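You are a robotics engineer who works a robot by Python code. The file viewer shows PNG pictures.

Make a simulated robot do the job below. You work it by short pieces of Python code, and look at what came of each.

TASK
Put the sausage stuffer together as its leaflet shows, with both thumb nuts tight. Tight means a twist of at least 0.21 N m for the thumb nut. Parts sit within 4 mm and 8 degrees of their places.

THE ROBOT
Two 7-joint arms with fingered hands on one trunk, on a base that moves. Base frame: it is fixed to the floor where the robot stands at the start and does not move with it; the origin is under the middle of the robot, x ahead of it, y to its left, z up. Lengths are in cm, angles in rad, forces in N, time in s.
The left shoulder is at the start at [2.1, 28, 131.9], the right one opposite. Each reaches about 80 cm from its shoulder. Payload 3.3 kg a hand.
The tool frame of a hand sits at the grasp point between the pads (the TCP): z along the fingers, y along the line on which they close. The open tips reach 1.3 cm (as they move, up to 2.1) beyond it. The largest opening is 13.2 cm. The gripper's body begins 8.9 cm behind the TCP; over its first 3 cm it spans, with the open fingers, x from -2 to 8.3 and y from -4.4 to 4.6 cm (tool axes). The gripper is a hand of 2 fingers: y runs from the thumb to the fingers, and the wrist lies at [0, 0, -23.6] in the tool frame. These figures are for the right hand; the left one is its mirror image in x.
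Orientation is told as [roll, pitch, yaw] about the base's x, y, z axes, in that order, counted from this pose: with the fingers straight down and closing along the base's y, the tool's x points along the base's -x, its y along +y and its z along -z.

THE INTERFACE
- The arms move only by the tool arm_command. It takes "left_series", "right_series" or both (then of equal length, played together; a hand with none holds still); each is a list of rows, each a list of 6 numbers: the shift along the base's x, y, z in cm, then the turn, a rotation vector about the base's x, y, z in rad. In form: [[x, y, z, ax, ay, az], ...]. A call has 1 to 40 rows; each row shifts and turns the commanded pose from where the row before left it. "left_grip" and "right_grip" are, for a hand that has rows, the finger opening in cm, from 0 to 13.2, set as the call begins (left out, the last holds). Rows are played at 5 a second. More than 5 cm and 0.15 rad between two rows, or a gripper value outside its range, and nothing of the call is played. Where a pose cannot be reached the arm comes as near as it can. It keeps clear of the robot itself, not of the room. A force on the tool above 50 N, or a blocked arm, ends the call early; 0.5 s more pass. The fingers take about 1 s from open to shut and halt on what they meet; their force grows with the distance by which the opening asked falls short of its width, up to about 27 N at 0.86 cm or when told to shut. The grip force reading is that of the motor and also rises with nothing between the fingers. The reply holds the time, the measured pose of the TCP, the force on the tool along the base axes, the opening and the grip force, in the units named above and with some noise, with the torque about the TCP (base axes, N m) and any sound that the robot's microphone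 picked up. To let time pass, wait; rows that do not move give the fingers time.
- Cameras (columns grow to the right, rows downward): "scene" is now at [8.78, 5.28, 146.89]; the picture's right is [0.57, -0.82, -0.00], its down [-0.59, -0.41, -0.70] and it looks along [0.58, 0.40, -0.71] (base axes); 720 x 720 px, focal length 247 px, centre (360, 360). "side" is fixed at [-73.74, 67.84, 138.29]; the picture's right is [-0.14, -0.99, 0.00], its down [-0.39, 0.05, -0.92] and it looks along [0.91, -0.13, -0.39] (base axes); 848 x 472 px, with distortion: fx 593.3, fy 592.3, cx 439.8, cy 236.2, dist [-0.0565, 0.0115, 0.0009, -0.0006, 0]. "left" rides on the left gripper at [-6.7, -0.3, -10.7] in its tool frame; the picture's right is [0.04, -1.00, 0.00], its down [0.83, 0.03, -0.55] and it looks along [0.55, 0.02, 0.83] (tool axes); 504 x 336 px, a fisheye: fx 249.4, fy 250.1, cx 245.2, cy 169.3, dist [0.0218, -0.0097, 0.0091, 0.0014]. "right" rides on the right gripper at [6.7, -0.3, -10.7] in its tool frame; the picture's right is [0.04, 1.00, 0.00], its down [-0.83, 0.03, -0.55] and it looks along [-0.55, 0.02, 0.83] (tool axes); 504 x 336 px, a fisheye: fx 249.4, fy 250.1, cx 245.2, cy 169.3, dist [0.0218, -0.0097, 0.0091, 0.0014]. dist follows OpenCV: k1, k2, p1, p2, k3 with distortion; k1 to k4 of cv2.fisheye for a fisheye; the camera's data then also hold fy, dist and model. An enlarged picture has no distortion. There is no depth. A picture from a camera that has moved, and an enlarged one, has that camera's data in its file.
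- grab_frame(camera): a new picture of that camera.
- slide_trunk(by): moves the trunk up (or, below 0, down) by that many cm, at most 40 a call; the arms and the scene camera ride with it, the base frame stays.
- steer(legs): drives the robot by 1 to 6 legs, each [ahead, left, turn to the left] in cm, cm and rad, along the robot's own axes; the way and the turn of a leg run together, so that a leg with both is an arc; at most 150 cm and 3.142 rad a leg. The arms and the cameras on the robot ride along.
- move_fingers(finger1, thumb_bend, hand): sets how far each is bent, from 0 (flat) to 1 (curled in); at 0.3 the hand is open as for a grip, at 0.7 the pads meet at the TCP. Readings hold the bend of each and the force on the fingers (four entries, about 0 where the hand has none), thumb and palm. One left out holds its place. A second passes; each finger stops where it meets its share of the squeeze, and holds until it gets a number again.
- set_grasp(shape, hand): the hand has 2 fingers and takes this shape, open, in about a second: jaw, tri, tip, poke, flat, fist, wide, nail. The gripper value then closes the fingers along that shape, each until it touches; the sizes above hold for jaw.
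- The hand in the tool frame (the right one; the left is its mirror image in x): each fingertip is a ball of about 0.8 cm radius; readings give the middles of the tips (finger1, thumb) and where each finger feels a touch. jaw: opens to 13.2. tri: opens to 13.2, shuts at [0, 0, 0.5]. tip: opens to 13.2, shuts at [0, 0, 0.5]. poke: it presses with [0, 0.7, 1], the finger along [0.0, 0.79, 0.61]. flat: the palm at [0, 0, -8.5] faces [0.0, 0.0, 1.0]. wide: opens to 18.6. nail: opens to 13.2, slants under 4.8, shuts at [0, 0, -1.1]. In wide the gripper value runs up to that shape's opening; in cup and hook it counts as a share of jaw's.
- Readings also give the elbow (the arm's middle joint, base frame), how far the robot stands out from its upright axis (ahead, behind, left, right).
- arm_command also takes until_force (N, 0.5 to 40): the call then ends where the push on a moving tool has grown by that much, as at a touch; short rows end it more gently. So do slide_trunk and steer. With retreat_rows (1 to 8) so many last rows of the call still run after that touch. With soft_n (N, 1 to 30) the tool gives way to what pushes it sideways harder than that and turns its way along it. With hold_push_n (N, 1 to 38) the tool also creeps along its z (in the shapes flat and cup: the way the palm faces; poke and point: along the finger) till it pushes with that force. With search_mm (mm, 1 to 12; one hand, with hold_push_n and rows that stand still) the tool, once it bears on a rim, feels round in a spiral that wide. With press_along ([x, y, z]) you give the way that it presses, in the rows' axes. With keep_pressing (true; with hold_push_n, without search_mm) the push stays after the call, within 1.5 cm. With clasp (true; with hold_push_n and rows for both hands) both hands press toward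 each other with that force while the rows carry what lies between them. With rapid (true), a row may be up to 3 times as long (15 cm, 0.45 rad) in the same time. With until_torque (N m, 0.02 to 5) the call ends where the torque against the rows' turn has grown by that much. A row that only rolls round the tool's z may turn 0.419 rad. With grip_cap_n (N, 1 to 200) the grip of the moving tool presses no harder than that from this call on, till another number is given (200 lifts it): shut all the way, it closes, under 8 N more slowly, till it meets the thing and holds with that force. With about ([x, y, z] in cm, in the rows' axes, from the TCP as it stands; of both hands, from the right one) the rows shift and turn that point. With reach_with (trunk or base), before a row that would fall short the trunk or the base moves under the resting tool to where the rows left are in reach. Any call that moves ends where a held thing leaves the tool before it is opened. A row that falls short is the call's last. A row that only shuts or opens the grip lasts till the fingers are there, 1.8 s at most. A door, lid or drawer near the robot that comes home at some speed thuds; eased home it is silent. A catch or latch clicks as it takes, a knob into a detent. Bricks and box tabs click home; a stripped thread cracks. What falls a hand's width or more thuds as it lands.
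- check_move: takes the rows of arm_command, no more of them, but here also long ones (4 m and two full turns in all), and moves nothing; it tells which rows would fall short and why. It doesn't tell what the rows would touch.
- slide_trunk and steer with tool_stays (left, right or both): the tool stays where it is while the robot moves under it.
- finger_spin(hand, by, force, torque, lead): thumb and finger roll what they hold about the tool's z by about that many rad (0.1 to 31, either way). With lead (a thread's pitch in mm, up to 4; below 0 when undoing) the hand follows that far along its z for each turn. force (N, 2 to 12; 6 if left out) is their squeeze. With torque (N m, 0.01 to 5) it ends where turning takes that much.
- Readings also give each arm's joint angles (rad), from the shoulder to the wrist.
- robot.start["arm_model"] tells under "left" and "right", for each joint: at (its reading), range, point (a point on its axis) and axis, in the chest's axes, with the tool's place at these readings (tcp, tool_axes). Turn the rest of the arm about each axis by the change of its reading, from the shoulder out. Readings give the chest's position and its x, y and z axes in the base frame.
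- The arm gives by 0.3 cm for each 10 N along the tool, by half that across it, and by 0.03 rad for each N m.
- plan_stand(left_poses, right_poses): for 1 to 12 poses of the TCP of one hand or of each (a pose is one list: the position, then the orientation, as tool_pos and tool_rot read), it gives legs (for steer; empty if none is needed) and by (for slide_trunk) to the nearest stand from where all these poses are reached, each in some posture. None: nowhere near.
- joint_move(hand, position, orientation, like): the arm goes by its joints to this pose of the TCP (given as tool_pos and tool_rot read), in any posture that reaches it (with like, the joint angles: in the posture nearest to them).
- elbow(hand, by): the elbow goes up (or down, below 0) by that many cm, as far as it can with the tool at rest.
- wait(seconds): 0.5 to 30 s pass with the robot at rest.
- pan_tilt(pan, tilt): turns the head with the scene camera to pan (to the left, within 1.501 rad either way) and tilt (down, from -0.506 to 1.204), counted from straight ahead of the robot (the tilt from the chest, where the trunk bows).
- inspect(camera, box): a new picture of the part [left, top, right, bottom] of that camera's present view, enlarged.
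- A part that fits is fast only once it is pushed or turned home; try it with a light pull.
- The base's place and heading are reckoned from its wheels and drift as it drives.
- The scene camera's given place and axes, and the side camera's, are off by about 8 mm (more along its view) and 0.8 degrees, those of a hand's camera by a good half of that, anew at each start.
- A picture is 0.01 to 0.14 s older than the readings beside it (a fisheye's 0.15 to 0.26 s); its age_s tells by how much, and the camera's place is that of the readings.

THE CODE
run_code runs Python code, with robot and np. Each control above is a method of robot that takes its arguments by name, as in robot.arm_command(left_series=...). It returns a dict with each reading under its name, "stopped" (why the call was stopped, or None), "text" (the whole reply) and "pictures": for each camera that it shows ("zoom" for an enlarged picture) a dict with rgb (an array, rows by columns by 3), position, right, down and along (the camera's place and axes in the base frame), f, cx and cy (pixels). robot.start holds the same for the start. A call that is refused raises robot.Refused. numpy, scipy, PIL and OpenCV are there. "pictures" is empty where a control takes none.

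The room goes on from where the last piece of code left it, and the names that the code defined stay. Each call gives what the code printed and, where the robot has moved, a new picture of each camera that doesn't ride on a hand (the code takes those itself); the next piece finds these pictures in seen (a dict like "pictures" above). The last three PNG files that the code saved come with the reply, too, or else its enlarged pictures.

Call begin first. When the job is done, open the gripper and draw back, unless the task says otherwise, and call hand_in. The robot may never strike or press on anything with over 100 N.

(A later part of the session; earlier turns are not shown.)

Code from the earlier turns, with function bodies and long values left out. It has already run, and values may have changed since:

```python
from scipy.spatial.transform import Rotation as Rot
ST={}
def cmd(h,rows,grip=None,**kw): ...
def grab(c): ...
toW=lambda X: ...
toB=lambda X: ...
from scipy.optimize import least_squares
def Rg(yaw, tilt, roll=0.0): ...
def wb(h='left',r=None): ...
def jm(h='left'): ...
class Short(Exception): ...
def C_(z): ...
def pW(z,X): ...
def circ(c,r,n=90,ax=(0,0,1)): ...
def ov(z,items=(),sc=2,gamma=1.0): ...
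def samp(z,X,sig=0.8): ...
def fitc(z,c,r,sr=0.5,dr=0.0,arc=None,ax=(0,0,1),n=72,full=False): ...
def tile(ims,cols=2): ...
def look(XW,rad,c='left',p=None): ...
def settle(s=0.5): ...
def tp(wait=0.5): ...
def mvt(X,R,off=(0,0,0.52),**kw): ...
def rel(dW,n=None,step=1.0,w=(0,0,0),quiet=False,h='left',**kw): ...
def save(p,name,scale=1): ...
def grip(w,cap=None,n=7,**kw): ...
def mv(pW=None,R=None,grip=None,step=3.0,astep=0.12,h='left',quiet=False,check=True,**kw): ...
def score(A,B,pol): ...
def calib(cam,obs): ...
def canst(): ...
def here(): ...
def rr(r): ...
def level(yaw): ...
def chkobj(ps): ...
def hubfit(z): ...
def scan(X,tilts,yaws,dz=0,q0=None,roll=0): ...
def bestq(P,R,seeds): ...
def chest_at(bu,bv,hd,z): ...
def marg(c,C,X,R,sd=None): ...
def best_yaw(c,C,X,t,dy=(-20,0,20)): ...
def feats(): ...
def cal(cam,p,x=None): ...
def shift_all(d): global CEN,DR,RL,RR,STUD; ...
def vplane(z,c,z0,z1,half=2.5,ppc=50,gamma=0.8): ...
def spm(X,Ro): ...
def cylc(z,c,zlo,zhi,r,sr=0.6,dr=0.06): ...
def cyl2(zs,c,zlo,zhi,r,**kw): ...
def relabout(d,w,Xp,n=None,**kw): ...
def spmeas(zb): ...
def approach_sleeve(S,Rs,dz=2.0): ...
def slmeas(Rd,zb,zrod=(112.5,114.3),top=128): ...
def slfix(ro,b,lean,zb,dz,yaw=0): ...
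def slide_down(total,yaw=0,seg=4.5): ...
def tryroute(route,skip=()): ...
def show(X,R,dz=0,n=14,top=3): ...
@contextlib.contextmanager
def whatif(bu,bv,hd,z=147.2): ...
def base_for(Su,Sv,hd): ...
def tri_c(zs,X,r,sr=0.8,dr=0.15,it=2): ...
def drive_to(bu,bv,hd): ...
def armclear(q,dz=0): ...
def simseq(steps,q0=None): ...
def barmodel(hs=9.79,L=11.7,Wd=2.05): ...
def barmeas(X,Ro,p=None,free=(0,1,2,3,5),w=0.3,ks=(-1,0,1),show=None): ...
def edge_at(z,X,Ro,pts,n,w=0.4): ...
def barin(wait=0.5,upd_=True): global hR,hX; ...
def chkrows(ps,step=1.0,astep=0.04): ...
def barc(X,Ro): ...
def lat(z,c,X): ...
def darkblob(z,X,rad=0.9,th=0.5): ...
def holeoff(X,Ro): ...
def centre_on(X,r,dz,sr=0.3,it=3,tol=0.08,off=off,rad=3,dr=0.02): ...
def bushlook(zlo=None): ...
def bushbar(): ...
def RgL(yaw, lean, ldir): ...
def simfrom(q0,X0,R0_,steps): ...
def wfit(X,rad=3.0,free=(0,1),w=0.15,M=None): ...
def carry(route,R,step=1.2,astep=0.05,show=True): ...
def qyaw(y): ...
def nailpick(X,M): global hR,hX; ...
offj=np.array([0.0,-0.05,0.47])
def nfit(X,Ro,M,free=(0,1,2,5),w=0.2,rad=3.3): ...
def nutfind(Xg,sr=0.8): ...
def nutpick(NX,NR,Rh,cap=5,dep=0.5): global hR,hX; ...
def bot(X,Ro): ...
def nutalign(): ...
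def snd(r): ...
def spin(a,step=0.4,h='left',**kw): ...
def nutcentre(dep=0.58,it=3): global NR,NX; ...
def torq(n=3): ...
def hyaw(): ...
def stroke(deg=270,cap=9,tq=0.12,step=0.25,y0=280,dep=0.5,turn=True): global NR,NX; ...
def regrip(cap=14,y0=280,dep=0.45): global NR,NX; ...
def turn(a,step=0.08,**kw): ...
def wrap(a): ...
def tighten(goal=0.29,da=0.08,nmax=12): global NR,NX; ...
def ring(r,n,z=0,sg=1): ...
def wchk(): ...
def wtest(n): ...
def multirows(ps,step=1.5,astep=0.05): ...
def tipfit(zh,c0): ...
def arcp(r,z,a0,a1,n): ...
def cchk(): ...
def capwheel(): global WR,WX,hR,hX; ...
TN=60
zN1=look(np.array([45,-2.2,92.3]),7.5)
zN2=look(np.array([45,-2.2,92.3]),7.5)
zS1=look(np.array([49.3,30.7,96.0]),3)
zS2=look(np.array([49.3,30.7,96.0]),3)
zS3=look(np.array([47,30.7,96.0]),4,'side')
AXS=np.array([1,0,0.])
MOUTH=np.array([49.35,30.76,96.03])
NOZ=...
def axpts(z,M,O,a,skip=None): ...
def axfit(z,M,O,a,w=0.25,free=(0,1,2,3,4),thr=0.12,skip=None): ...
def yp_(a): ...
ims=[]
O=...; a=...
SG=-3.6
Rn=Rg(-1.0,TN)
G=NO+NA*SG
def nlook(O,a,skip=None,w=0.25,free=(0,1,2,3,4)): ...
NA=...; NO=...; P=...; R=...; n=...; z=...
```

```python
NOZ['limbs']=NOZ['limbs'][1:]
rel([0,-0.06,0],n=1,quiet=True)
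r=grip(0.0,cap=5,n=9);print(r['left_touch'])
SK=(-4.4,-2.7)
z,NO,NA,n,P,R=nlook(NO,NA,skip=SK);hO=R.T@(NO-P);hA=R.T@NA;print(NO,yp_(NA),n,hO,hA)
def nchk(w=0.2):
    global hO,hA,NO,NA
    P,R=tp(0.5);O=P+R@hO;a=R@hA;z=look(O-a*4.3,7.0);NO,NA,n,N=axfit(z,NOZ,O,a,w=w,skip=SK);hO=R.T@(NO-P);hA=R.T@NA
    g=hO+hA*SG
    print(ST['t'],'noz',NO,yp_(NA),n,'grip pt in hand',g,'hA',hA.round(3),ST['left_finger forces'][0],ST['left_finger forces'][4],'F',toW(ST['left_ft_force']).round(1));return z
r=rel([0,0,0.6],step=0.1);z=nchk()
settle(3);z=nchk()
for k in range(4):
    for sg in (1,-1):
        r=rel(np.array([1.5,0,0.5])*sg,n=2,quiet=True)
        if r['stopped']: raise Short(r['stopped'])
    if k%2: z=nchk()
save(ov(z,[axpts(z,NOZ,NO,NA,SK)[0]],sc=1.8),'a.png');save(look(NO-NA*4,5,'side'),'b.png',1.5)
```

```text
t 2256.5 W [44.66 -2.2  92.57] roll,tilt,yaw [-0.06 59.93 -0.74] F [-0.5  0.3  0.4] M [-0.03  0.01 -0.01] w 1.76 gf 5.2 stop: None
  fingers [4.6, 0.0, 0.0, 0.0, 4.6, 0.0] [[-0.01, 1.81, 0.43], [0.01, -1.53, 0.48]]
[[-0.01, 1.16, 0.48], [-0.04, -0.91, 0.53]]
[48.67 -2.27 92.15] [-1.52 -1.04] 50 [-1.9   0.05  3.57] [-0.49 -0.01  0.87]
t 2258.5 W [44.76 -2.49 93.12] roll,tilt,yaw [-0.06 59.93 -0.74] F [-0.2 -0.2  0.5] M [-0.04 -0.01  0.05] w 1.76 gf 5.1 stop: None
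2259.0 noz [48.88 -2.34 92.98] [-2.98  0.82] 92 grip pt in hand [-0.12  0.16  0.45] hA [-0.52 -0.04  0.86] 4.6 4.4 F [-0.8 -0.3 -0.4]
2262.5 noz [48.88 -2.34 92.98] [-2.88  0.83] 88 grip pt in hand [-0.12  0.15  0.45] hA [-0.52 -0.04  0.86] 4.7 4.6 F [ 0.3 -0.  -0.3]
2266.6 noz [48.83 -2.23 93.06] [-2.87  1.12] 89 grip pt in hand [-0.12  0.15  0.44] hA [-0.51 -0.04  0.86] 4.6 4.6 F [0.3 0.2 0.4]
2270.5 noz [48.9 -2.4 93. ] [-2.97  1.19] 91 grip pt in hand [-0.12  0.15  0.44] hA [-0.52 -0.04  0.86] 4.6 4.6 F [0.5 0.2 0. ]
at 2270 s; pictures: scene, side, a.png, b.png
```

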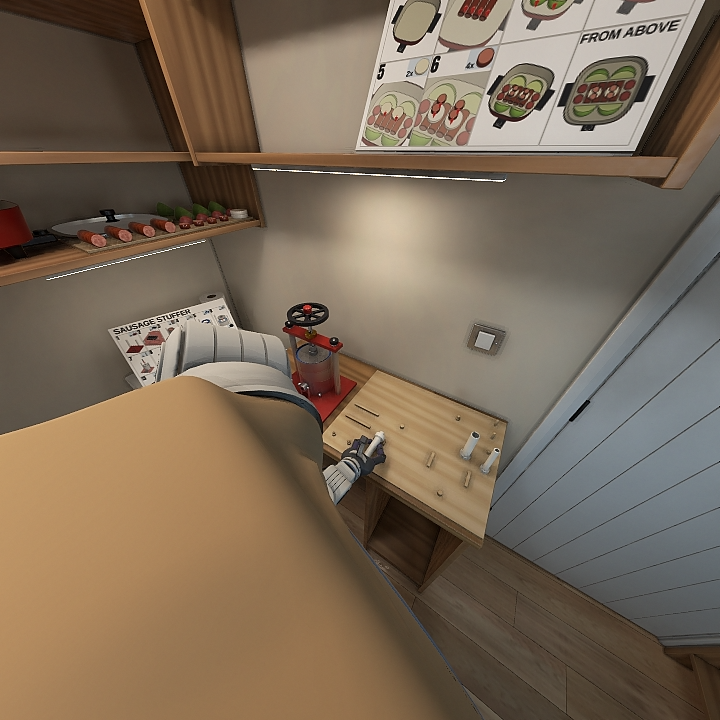

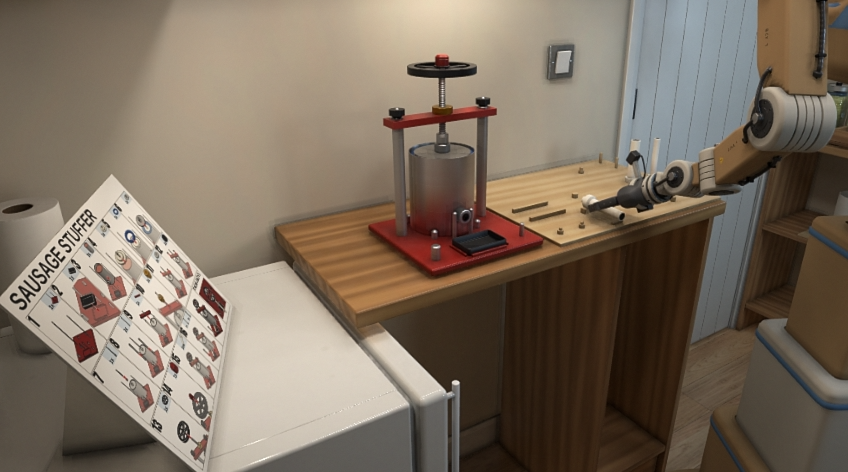

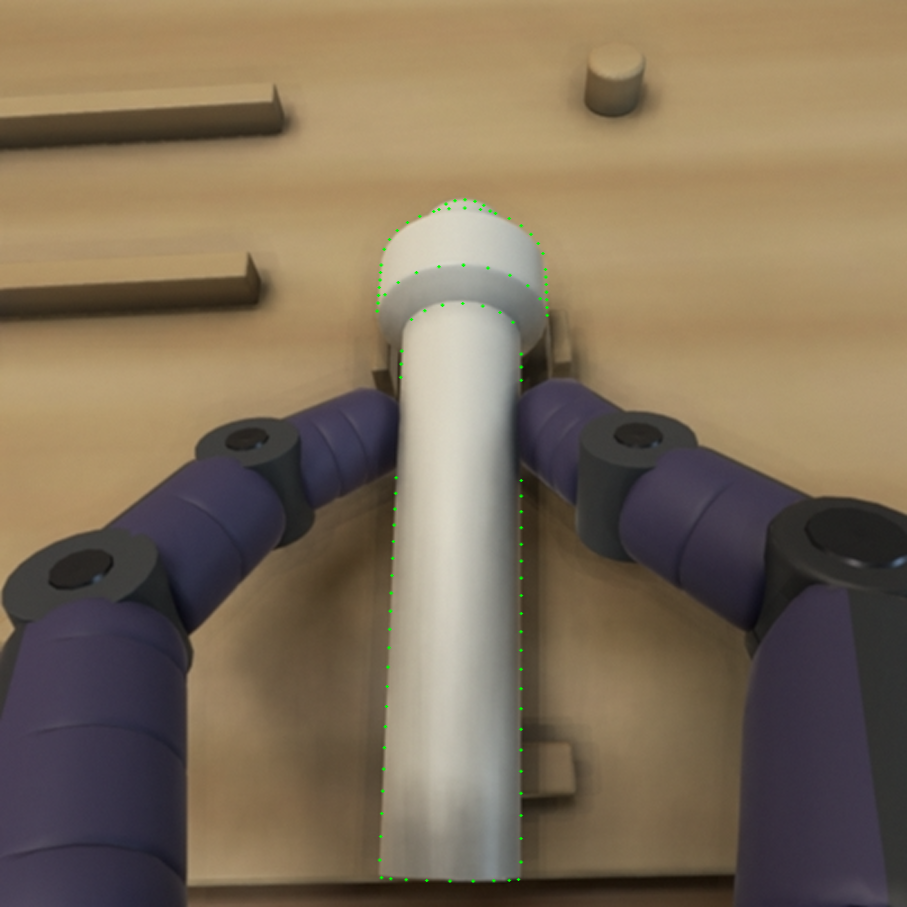

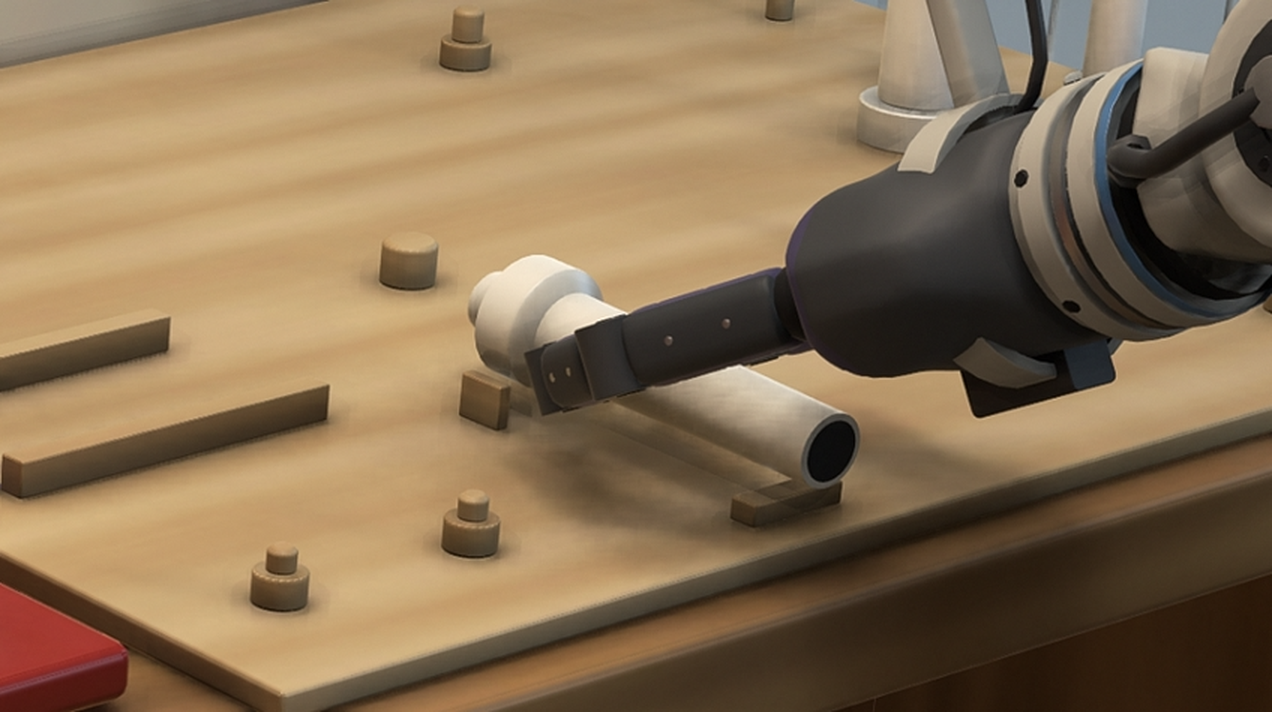

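```python
Rn2=Rg(1.0,TN-0.5)
rtn=[(np.array([44.8,-2.4,96.6]),Rn),(np.array([44.8,19,97.0]),Rn2),(np.array([42.3,26,97.0]),Rn2),(np.array([42.3,30.7,96.4]),Rn2)]
rows=multirows(rtn,1.15,0.04);t=robot.check_move(left_series=rows[:40])['text'].split('\n')[0];print(len(rows),t)
assert 'every row' in t and len(rows)<=40
r=cmd('left',rows);wb('left',r);snd(r);jm()
if not r['stopped']:
    z=nchk();zm=look(MOUTH,3.5);zsd=look(np.array([44,30.7,96.]),5,'side')
    save(tile([ov(z,[axpts(z,NOZ,NO,NA,SK)[0]],sc=1.6),ov(zm,[circ(MOUTH,0.845,40,AXS)],sc=1.6)]),'a.png');save(ov(zsd,[circ(MOUTH,0.845,40,AXS),axpts(zsd,NOZ,NO,NA)[0]],sc=2),'b.png')
```

```text
34 every row is in reach
t 2278.3 W [42.18 30.79 96.01] roll,tilt,yaw [-0.63 59.7   1.66] F [ 0.1  0.2 -0.1] M [0.01 0.03 0.02] w 1.76 gf 5.0 stop: None
q [-0.82  0.49  0.46  1.07  0.06  0.45  2.44] margin [0.33 0.89 2.1  1.04 1.41 1.56 0.56] elbow [  7.14  20.19 128.5 ] chest z 147.24
2278.8 noz [46.27 30.76 96.07] [-0.79  1.6 ] 93 grip pt in hand [-0.11  0.15  0.48] hA [-0.53 -0.03  0.85] 4.5 4.6 F [-0.6  0.5 -0.2]
at 2279 s; pictures: scene, side, a.png, b.png
```

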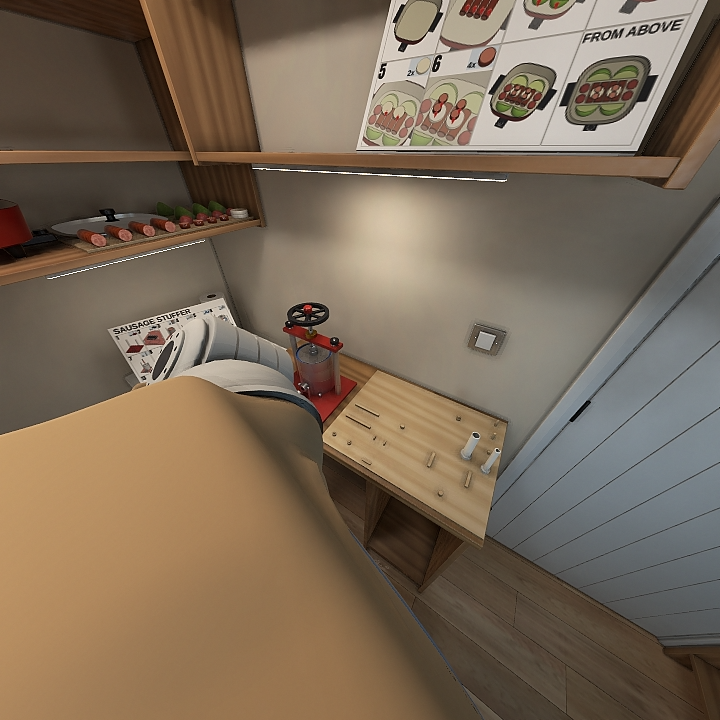

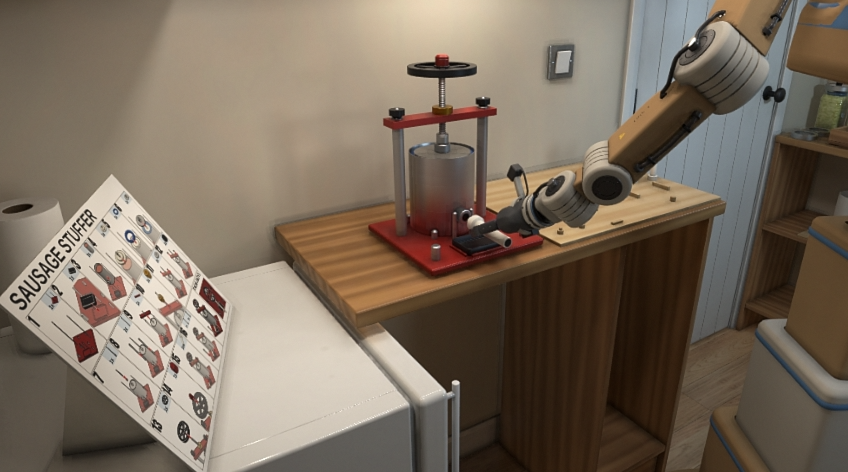

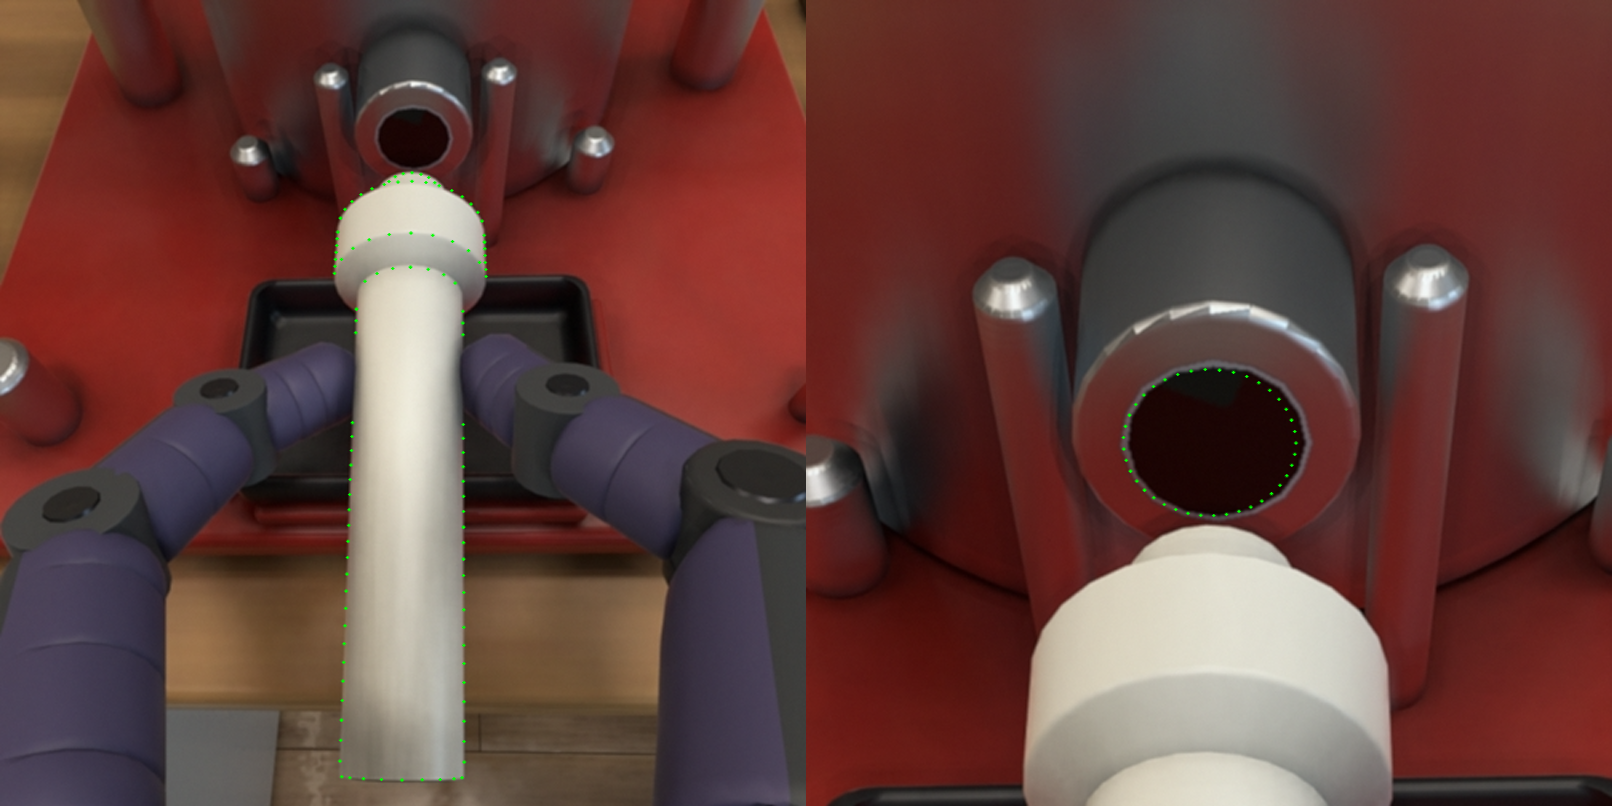

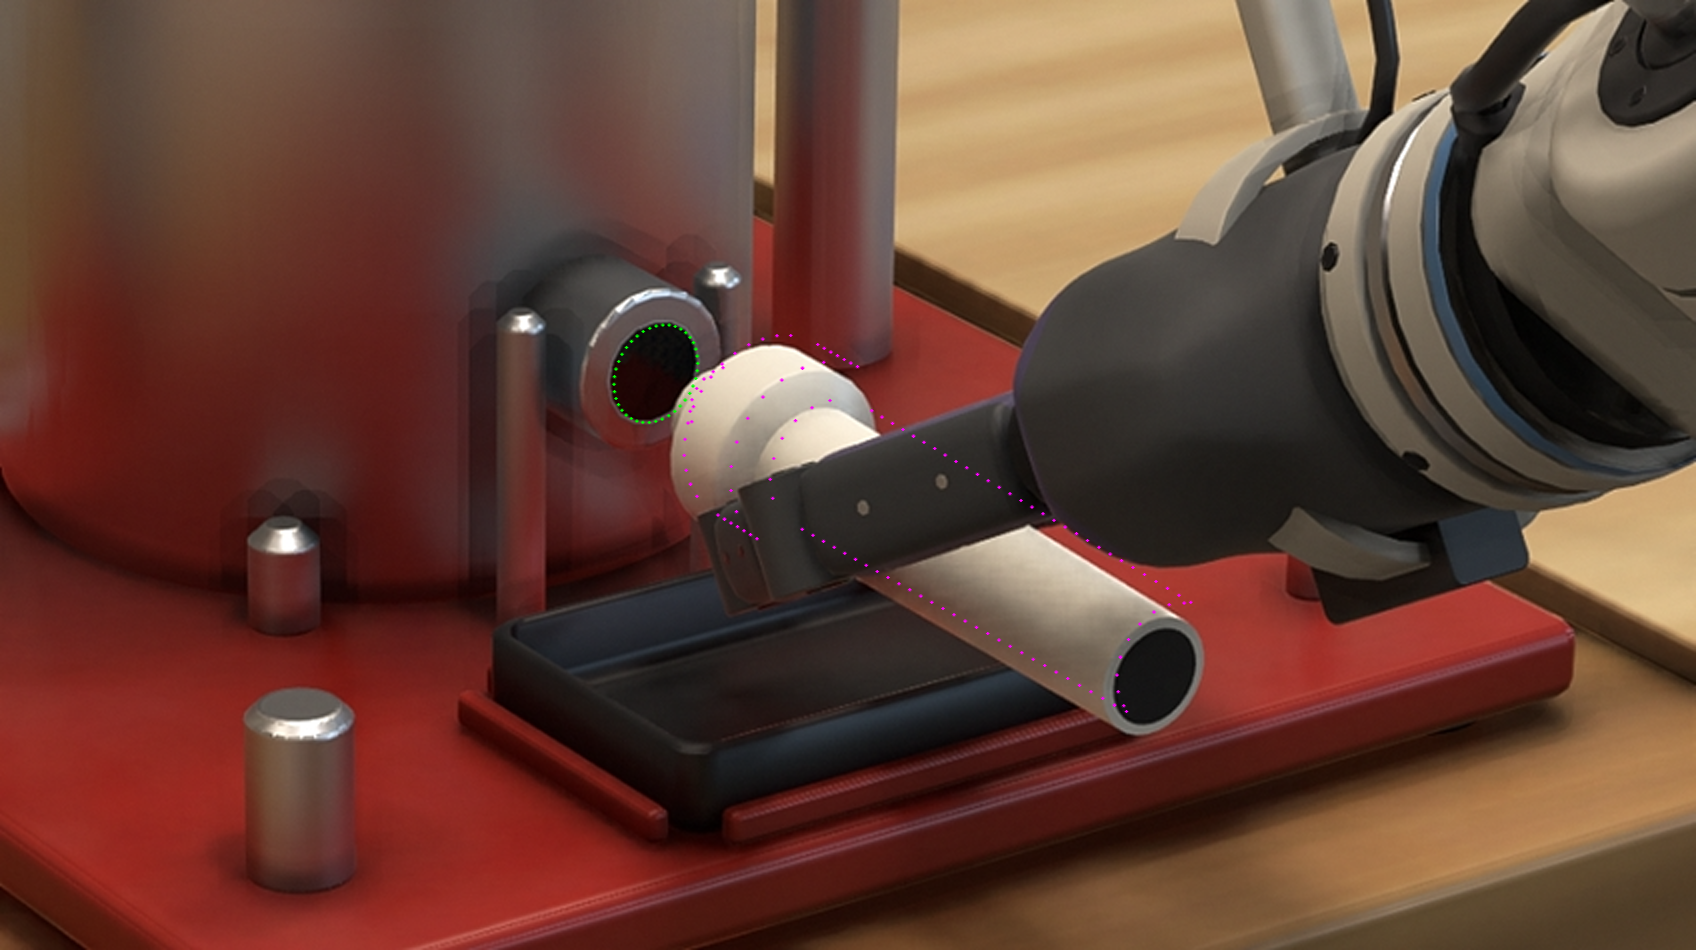

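```python
NOZS=dict(limbs=[(-10.3,0.953,-6.6,1.02,16)],arcs=[(0.0,1.595,70,21),(-1.3,1.595,60,9),(-10.5,0.95,85,15)])
def sidefit(z,O,a):
    "collar and tail circles in the side view"
    O2,a2,n,N=axfit(z,NOZS,O,a,w=0.5,free=(0,1,3));O2,a2,n,N=axfit(z,NOZS,O2,a2,w=0.15,free=(0,1,3));return O2,a2,n,N
def align(show=True):
    global MH,MS
    z=nchk();p=grab('left');zm=look(MOUTH,3.5,p=p);zsd=look(np.array([44.5,30.7,96.]),5,'side')
    MH=fitc(zm,MOUTH,0.845,sr=0.25,ax=AXS,arc=(100,260));
    O2,a2,n,N=sidefit(zsd,NO,NA)
    C=toW(C_(zsd)['position']);nn=np.cross(AXS,MOUTH-C);nn/=np.linalg.norm(nn)
    tipH=NO+NA*1.25;tipS=O2+a2*1.25
    dv=MH[0][1]-tipH[1]+0.017*(MOUTH[0]-tipH[0]);dn=(MS0-tipS)@nn+0.017*(MOUTH[0]-tipH[0])*nn[1];dz=(dn-dv*nn[1])/nn[2]
    # direction: v slope from the hand view, z slope from the side view
    sv=NA[1]/NA[0];sz=((a2/a2[0])@nn-sv*nn[1])/nn[2]
    print('  mouth(hand)',MH,'side fit',O2,yp_(a2),n,N,'| dv %.2f dz %.2f (hand-only dz %.2f) gap %.2f yaw %.2f pitch %.2f'%(dv,dz,MH[0][2]-tipH[2],MOUTH[0]-tipH[0],np.degrees(sv),np.degrees(sz)))
    if show: save(tile([ov(zm,[circ(MH[0],0.845,40,AXS),axpts(zm,NOZ,NO,NA,SK)[0]],sc=1.3),ov(zsd,[circ(MS0,0.845,40,AXS),axpts(zsd,NOZS,O2,a2)[0]],sc=1.4)]),'a.png')
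    return dv,dz,sv,sz,MOUTH[0]-tipH[0]
MS0=fitc(zsd,MOUTH,0.845,sr=0.25,ax=AXS)[0];print(MS0,fitc(zS3,MOUTH,0.845,sr=0.25,ax=AXS),circ([0,0,0],1,4,AXS))
al=align()
```

```text
[49.35 30.81 96.08] (array([49.35, 30.82, 96.09]), 0.845, 72) [[ 0.  0. -1.]
 [ 0.  1. -0.]
 [ 0.  0.  1.]
 [ 0. -1.  0.]]
2279.3 noz [46.27 30.77 96.08] [-0.8   1.62] 95 grip pt in hand [-0.11  0.15  0.48] hA [-0.53 -0.03  0.85] 4.6 4.6 F [ 0.2 -1.  -0.4]
  mouth(hand) (array([49.35, 30.71, 96.05]), 0.845, 69) side fit [46.43 30.91 95.89] [-0.92  1.8 ] 60 77 | dv -0.01 dz 0.18 (hand-only dz -0.07) gap 1.83 yaw -0.80 pitch 1.88
at 2279 s; pictures: scene, side, a.png
```

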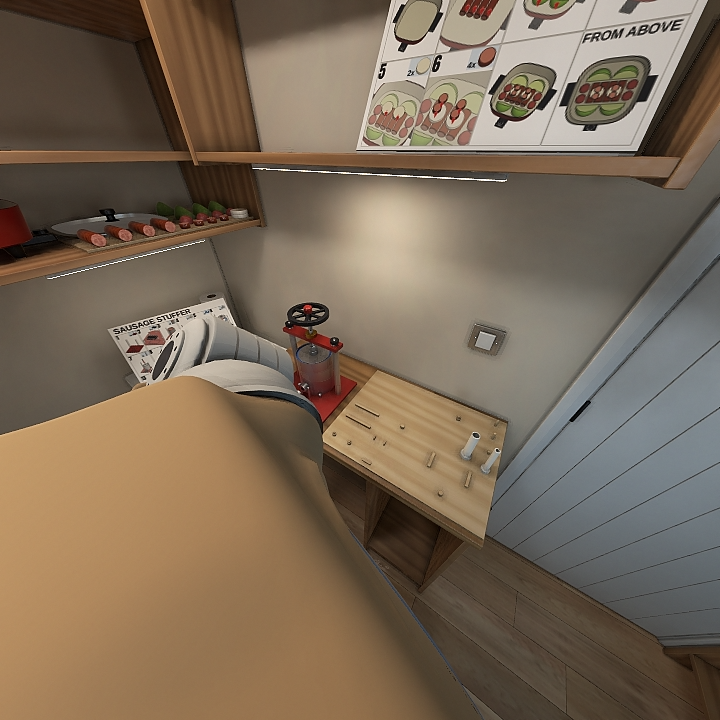

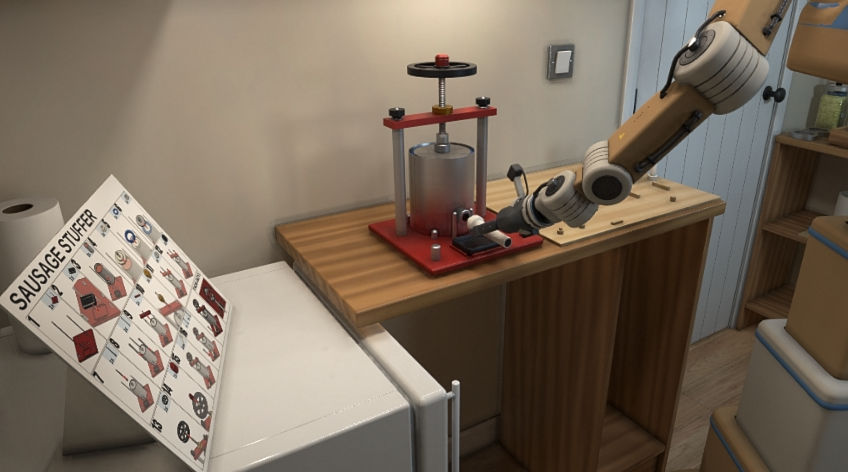

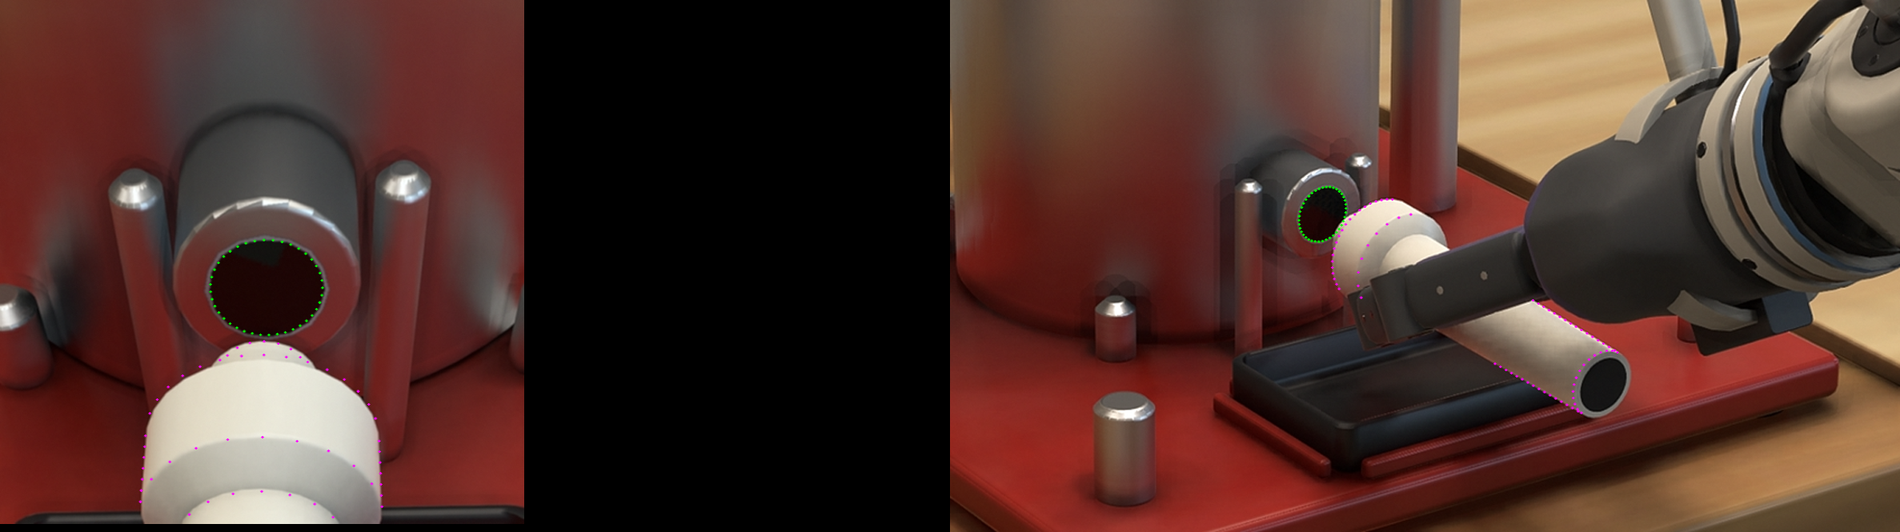

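```python
def ncorr(al,du,rot=True):
    dv,dz,sv,sz,gap=al;w=np.array([0,sz,-0.017-sv]) if rot else np.zeros(3)
    if np.linalg.norm(w)<0.008: w=0*w
    tip=NO+NA*1.25;P=here()[0];d=np.array([du,dv-0.017*du,dz])-np.cross(w,tip-P)
    return rel(d,w=w,step=0.2,until_force=2)
r=ncorr(al,al[4]-0.16-0.6);al=align(False)
for i in range(3):
    if abs(al[0])<0.04 and abs(al[1])<0.05 and abs(al[3])<0.01: break
    r=ncorr(al,0.05);al=align(False)
al=align()
```

```text
t 2280.9 W [43.34 30.66 96.54] roll,tilt,yaw [-0.4  57.98  1.38] F [0.8 0.3 0. ] M [ 0.01 -0.02  0.01] w 1.76 gf 5.0 stop: None
2281.4 noz [47.32 30.76 96.15] [-0.76 -0.42] 94 grip pt in hand [-0.11  0.16  0.48] hA [-0.53 -0.03  0.85] 4.6 4.6 F [ 0.9 -0.2  0.1]
  mouth(hand) (array([49.35, 30.72, 95.83]), 0.845, 66) side fit [47.26 30.79 96.11] [-1.06  0.03] 45 77 | dv -0.01 dz -0.08 (hand-only dz -0.31) gap 0.78 yaw -0.76 pitch 0.23
t 2281.9 W [43.4  30.65 96.44] roll,tilt,yaw [-0.29 57.93  1.38] F [-0.4 -0.  -0.1] M [ 0.01 -0.    0.  ] w 1.76 gf 5.0 stop: None
2282.4 noz [47.49 30.73 96.23] [-0.72 -0.39] 94 grip pt in hand [-0.11  0.16  0.48] hA [-0.52 -0.03  0.85] 4.5 4.7 F [ 0.   0.1 -0.3]
  mouth(hand) (array([49.35, 30.67, 96.03]), 0.845, 62) side fit [47.33 30.82 96.1 ] [-1.06  0.12] 44 77 | dv -0.03 dz -0.06 (hand-only dz -0.19) gap 0.61 yaw -0.72 pitch 0.35
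t 2283.1 W [43.46 30.7  96.51] roll,tilt,yaw [-0.8  57.58  1.72] F [ 0.3 -0.3 -0.3] M [ 0.01 -0.03  0.03] w 1.76 gf 5.6 stop: None
2283.6 noz [47.57 30.79 96.02] [-0.75 -0.81] 94 grip pt in hand [-0.11  0.16  0.48] hA [-0.53 -0.03  0.85] 4.6 4.7 F [ 0.  -0.2 -0.1]
  mouth(hand) (array([49.35, 30.82, 95.94]), 0.845, 66) side fit [47.67 30.8  96.01] [-0.96 -0.51] 59 77 | dv 0.05 dz 0.09 (hand-only dz -0.06) gap 0.53 yaw -0.75 pitch -0.37
t 2284.1 W [43.41 30.61 96.49] roll,tilt,yaw [-0.86 57.47  1.72] F [ 0.3 -0.5 -0.2] M [ 0.01 -0.   -0.01] w 1.76 gf 5.2 stop: None
2284.6 noz [47.42 30.83 96.19] [-0.75 -0.93] 94 grip pt in hand [-0.1   0.16  0.48] hA [-0.52 -0.03  0.85] 4.6 4.6 F [-0.2 -0.2 -0.1]
  mouth(hand) (array([49.35, 30.8 , 95.96]), 0.845, 62) side fit [47.58 30.88 96.11] [-1.03 -0.51] 58 77 | dv -0.00 dz 0.00 (hand-only dz -0.21) gap 0.68 yaw -0.75 pitch -0.32
2285.1 noz [47.42 30.83 96.2 ] [-0.75 -0.87] 94 grip pt in hand [-0.11  0.16  0.48] hA [-0.53 -0.03  0.85] 4.6 4.7 F [ 0.5 -0.2 -0.2]
  mouth(hand) (array([49.35, 30.8 , 95.96]), 0.845, 65) side fit [47.57 30.88 96.11] [-1.   -0.49] 59 77 | dv -0.00 dz 0.00 (hand-only dz -0.22) gap 0.68 yaw -0.75 pitch -0.32
at 2285 s; pictures: scene, side, a.png
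```

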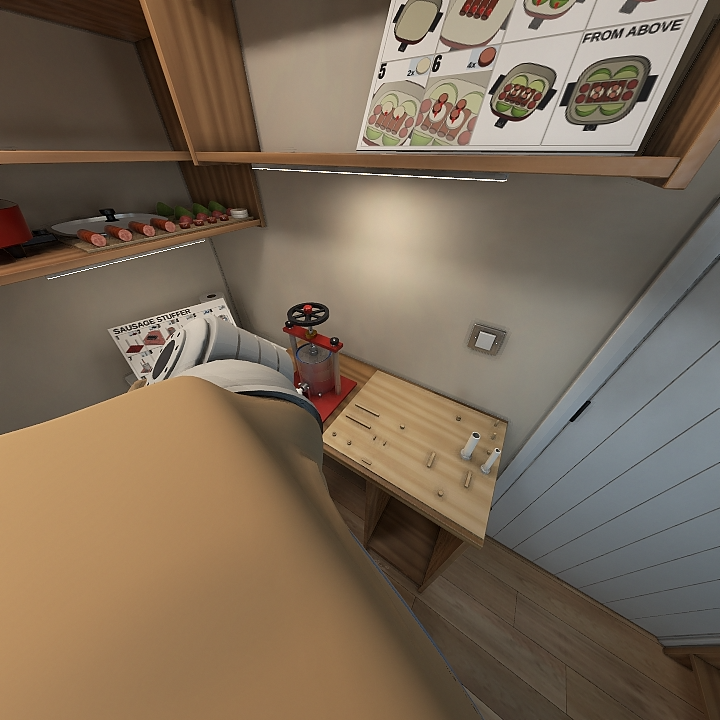

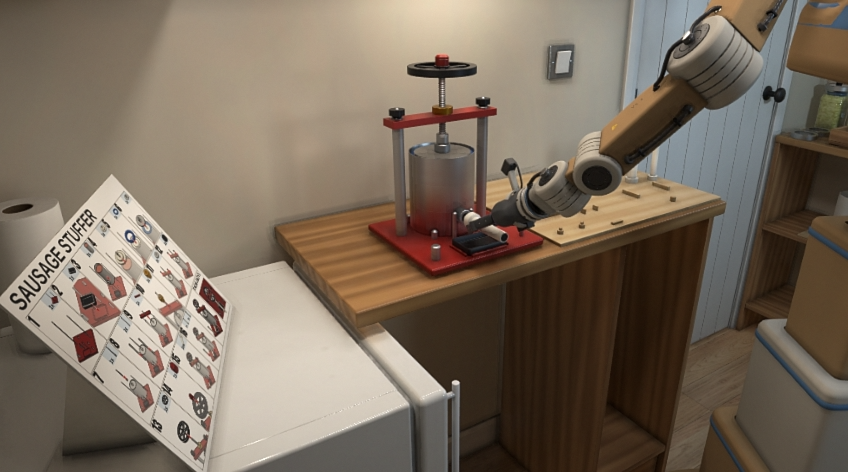

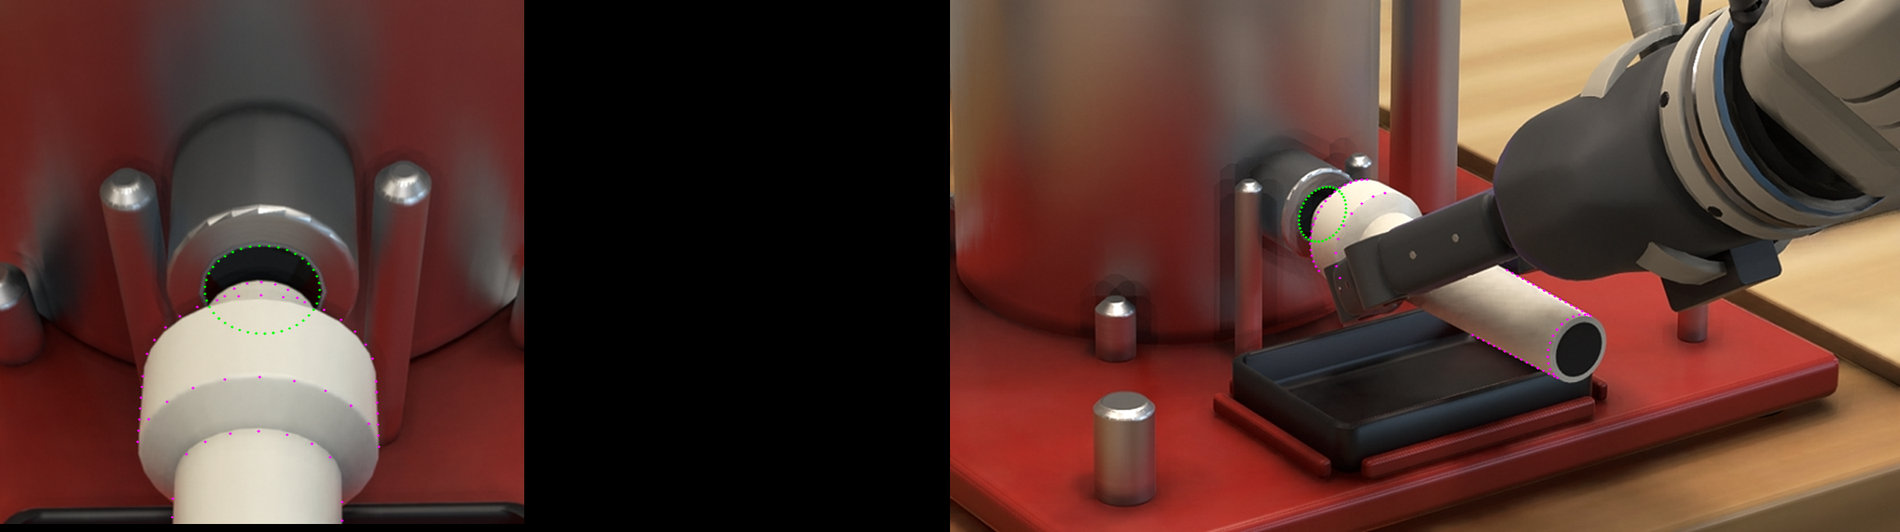

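```python
UD=np.array([1,-0.017,0.])
r=rel(UD*1.1,step=0.07,until_force=2.5);snd(r);z=nchk()
if not r['stopped']:
    r=rel(UD*1.1,step=0.07,until_force=2.5);snd(r);z=nchk()
zm=look(MOUTH,3.5);zsd=look(np.array([46.5,30.7,96.]),4,'side')
O2,a2,n,N=sidefit(zsd,NO+[0.15,0.05,-0.1],NA);print('side',O2,yp_(a2),n)
save(tile([ov(zm,[],sc=1.3),ov(zsd,[],sc=1.4)]),'a.png')
```

```text
t 2289.0 W [44.6  30.79 96.58] roll,tilt,yaw [-0.86 57.47  1.72] F [ 0.3  0.2 -0.8] M [ 0.04 -0.02  0.01] w 1.76 gf 5.3 stop: None
2289.5 noz [48.57 30.69 96.2 ] [-1.59 -1.41] 97 grip pt in hand [-0.1   0.15  0.47] hA [-0.52 -0.04  0.85] 4.5 4.9 F [ 0.8 -0.1 -1.2]
t 2292.7 W [45.22 30.72 96.42] roll,tilt,yaw [-0.92 57.64  1.78] F [-1.  -2.  -0.6] M [-0.01 -0.02 -0.04] w 1.76 gf 5.1 stop: stopped in row 14 (left hand): the force on the tool changed by as much as was asked; the commanded pose now lies on the row's line, as far along as the tool got
  SOUND heard: snap
2293.2 noz [49.33 30.68 96.18] [-0.54 -0.75] 95 grip pt in hand [-0.07  0.07  0.45] hA [-0.53 -0.03  0.85] 4.1 6.5 F [-0.9 -2.5 -0.4]
side [49.45 30.75 96.04] [-1.06  0.03] 62
at 2293 s; pictures: scene, side, a.png
```

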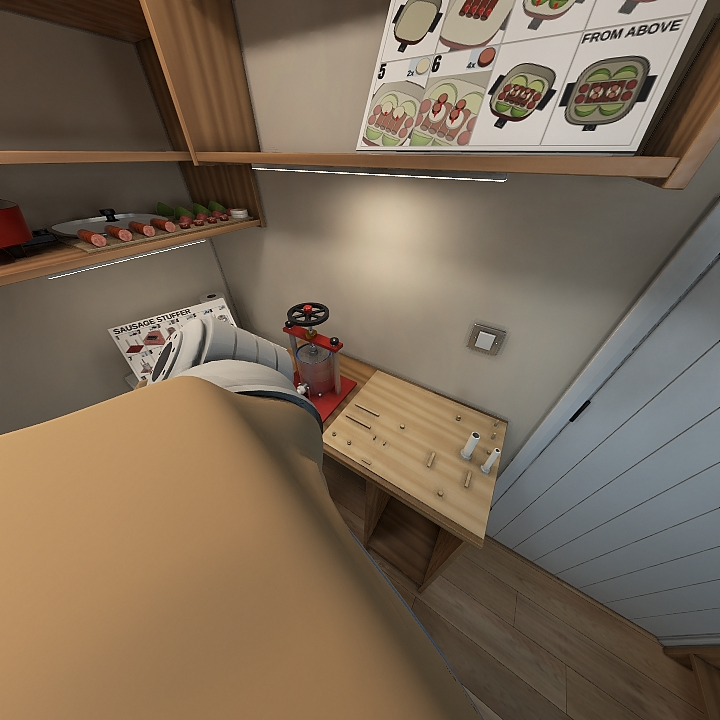

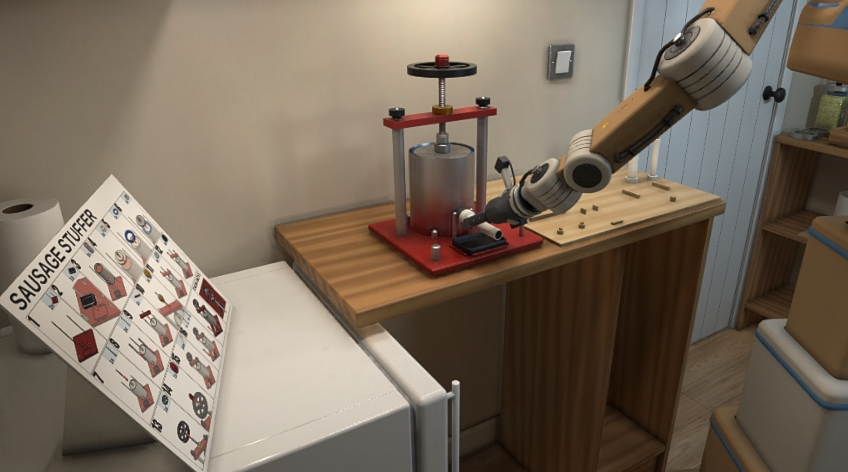

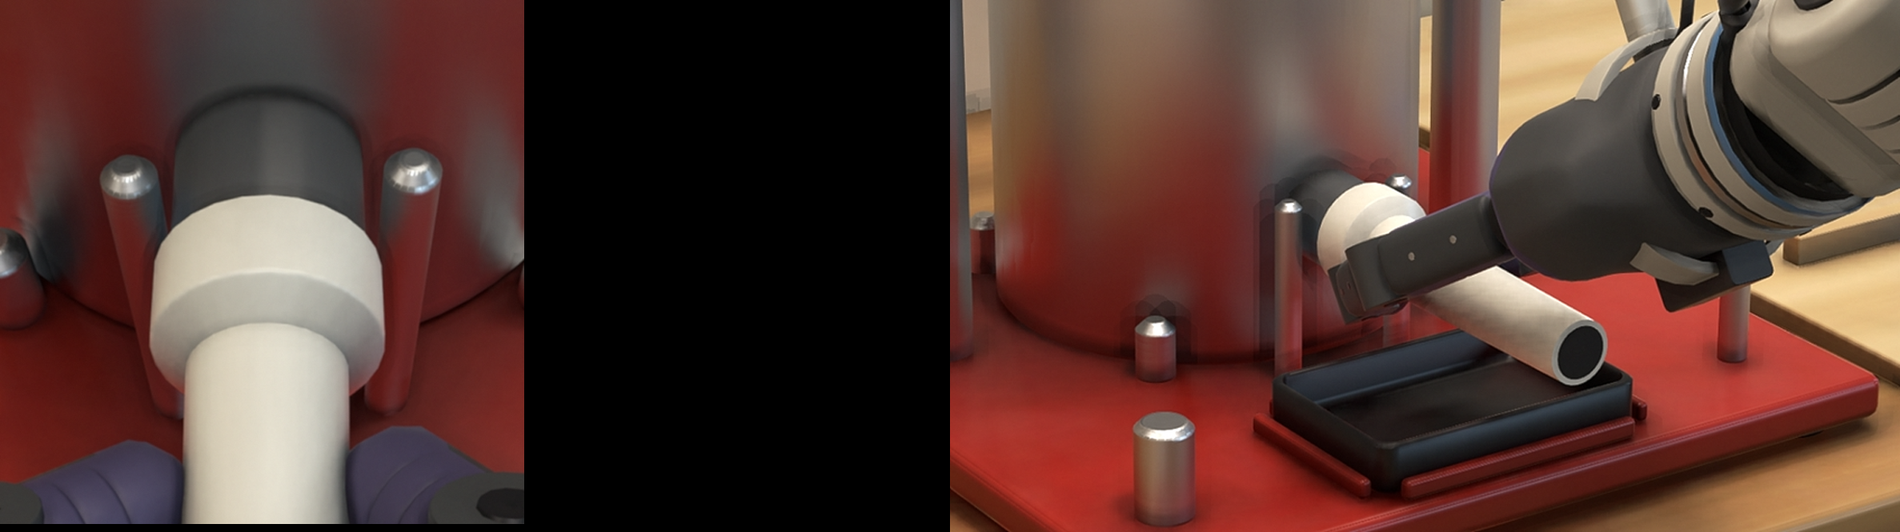

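```python
rel([0,-0.1,0],step=0.05)
zsd=look(np.array([46.5,30.7,96.]),4,'side');O2,a2,n,N=sidefit(zsd,O2,a2);print('before',O2,yp_(a2),n)
r=rel(-UD*0.6,step=0.05,until_force=2.0);snd(r)
print('force',np.mean([toW(settle(0.5)['left_ft_force']) for i in range(3)],0))
zsd=look(np.array([46.5,30.7,96.]),4,'side');O3,a3,n,N=sidefit(zsd,O2,a2);print('after pull',O3,yp_(a3),n)
z=nchk()
```

```text
t 2294.0 W [45.23 30.71 96.42] roll,tilt,yaw [-0.8  57.64  1.78] F [-1.6 -0.8 -0.9] M [ 0.01 -0.01 -0.04] w 1.75 gf 4.8 stop: None
before [49.46 30.76 96.04] [-1.03 -0.02] 62
t 2295.7 W [45.28 30.6  96.46] roll,tilt,yaw [-0.74 57.52  1.6 ] F [ 1.1 -1.2  0.5] M [-0.01 -0.01  0.  ] w 1.72 gf 5.3 stop: stopped in row 6 (left hand): the force on the tool changed by as much as was asked; the commanded pose now lies on the row's line, as far along as the tool got
force [ 1.55 -0.3   0.47]
after pull [49.45 30.76 96.04] [-1.07  0.04] 62
2297.8 noz [49.23 30.68 96.25] [-0.49 -0.44] 99 grip pt in hand [-0.12  0.11  0.49] hA [-0.53 -0.03  0.85] 4.8 5.1 F [ 0.3 -0.3  0.8]
at 2298 s; pictures: scene, side, 4660_zoom.png, 4666_zoom.png, 4670_zoom.png
```

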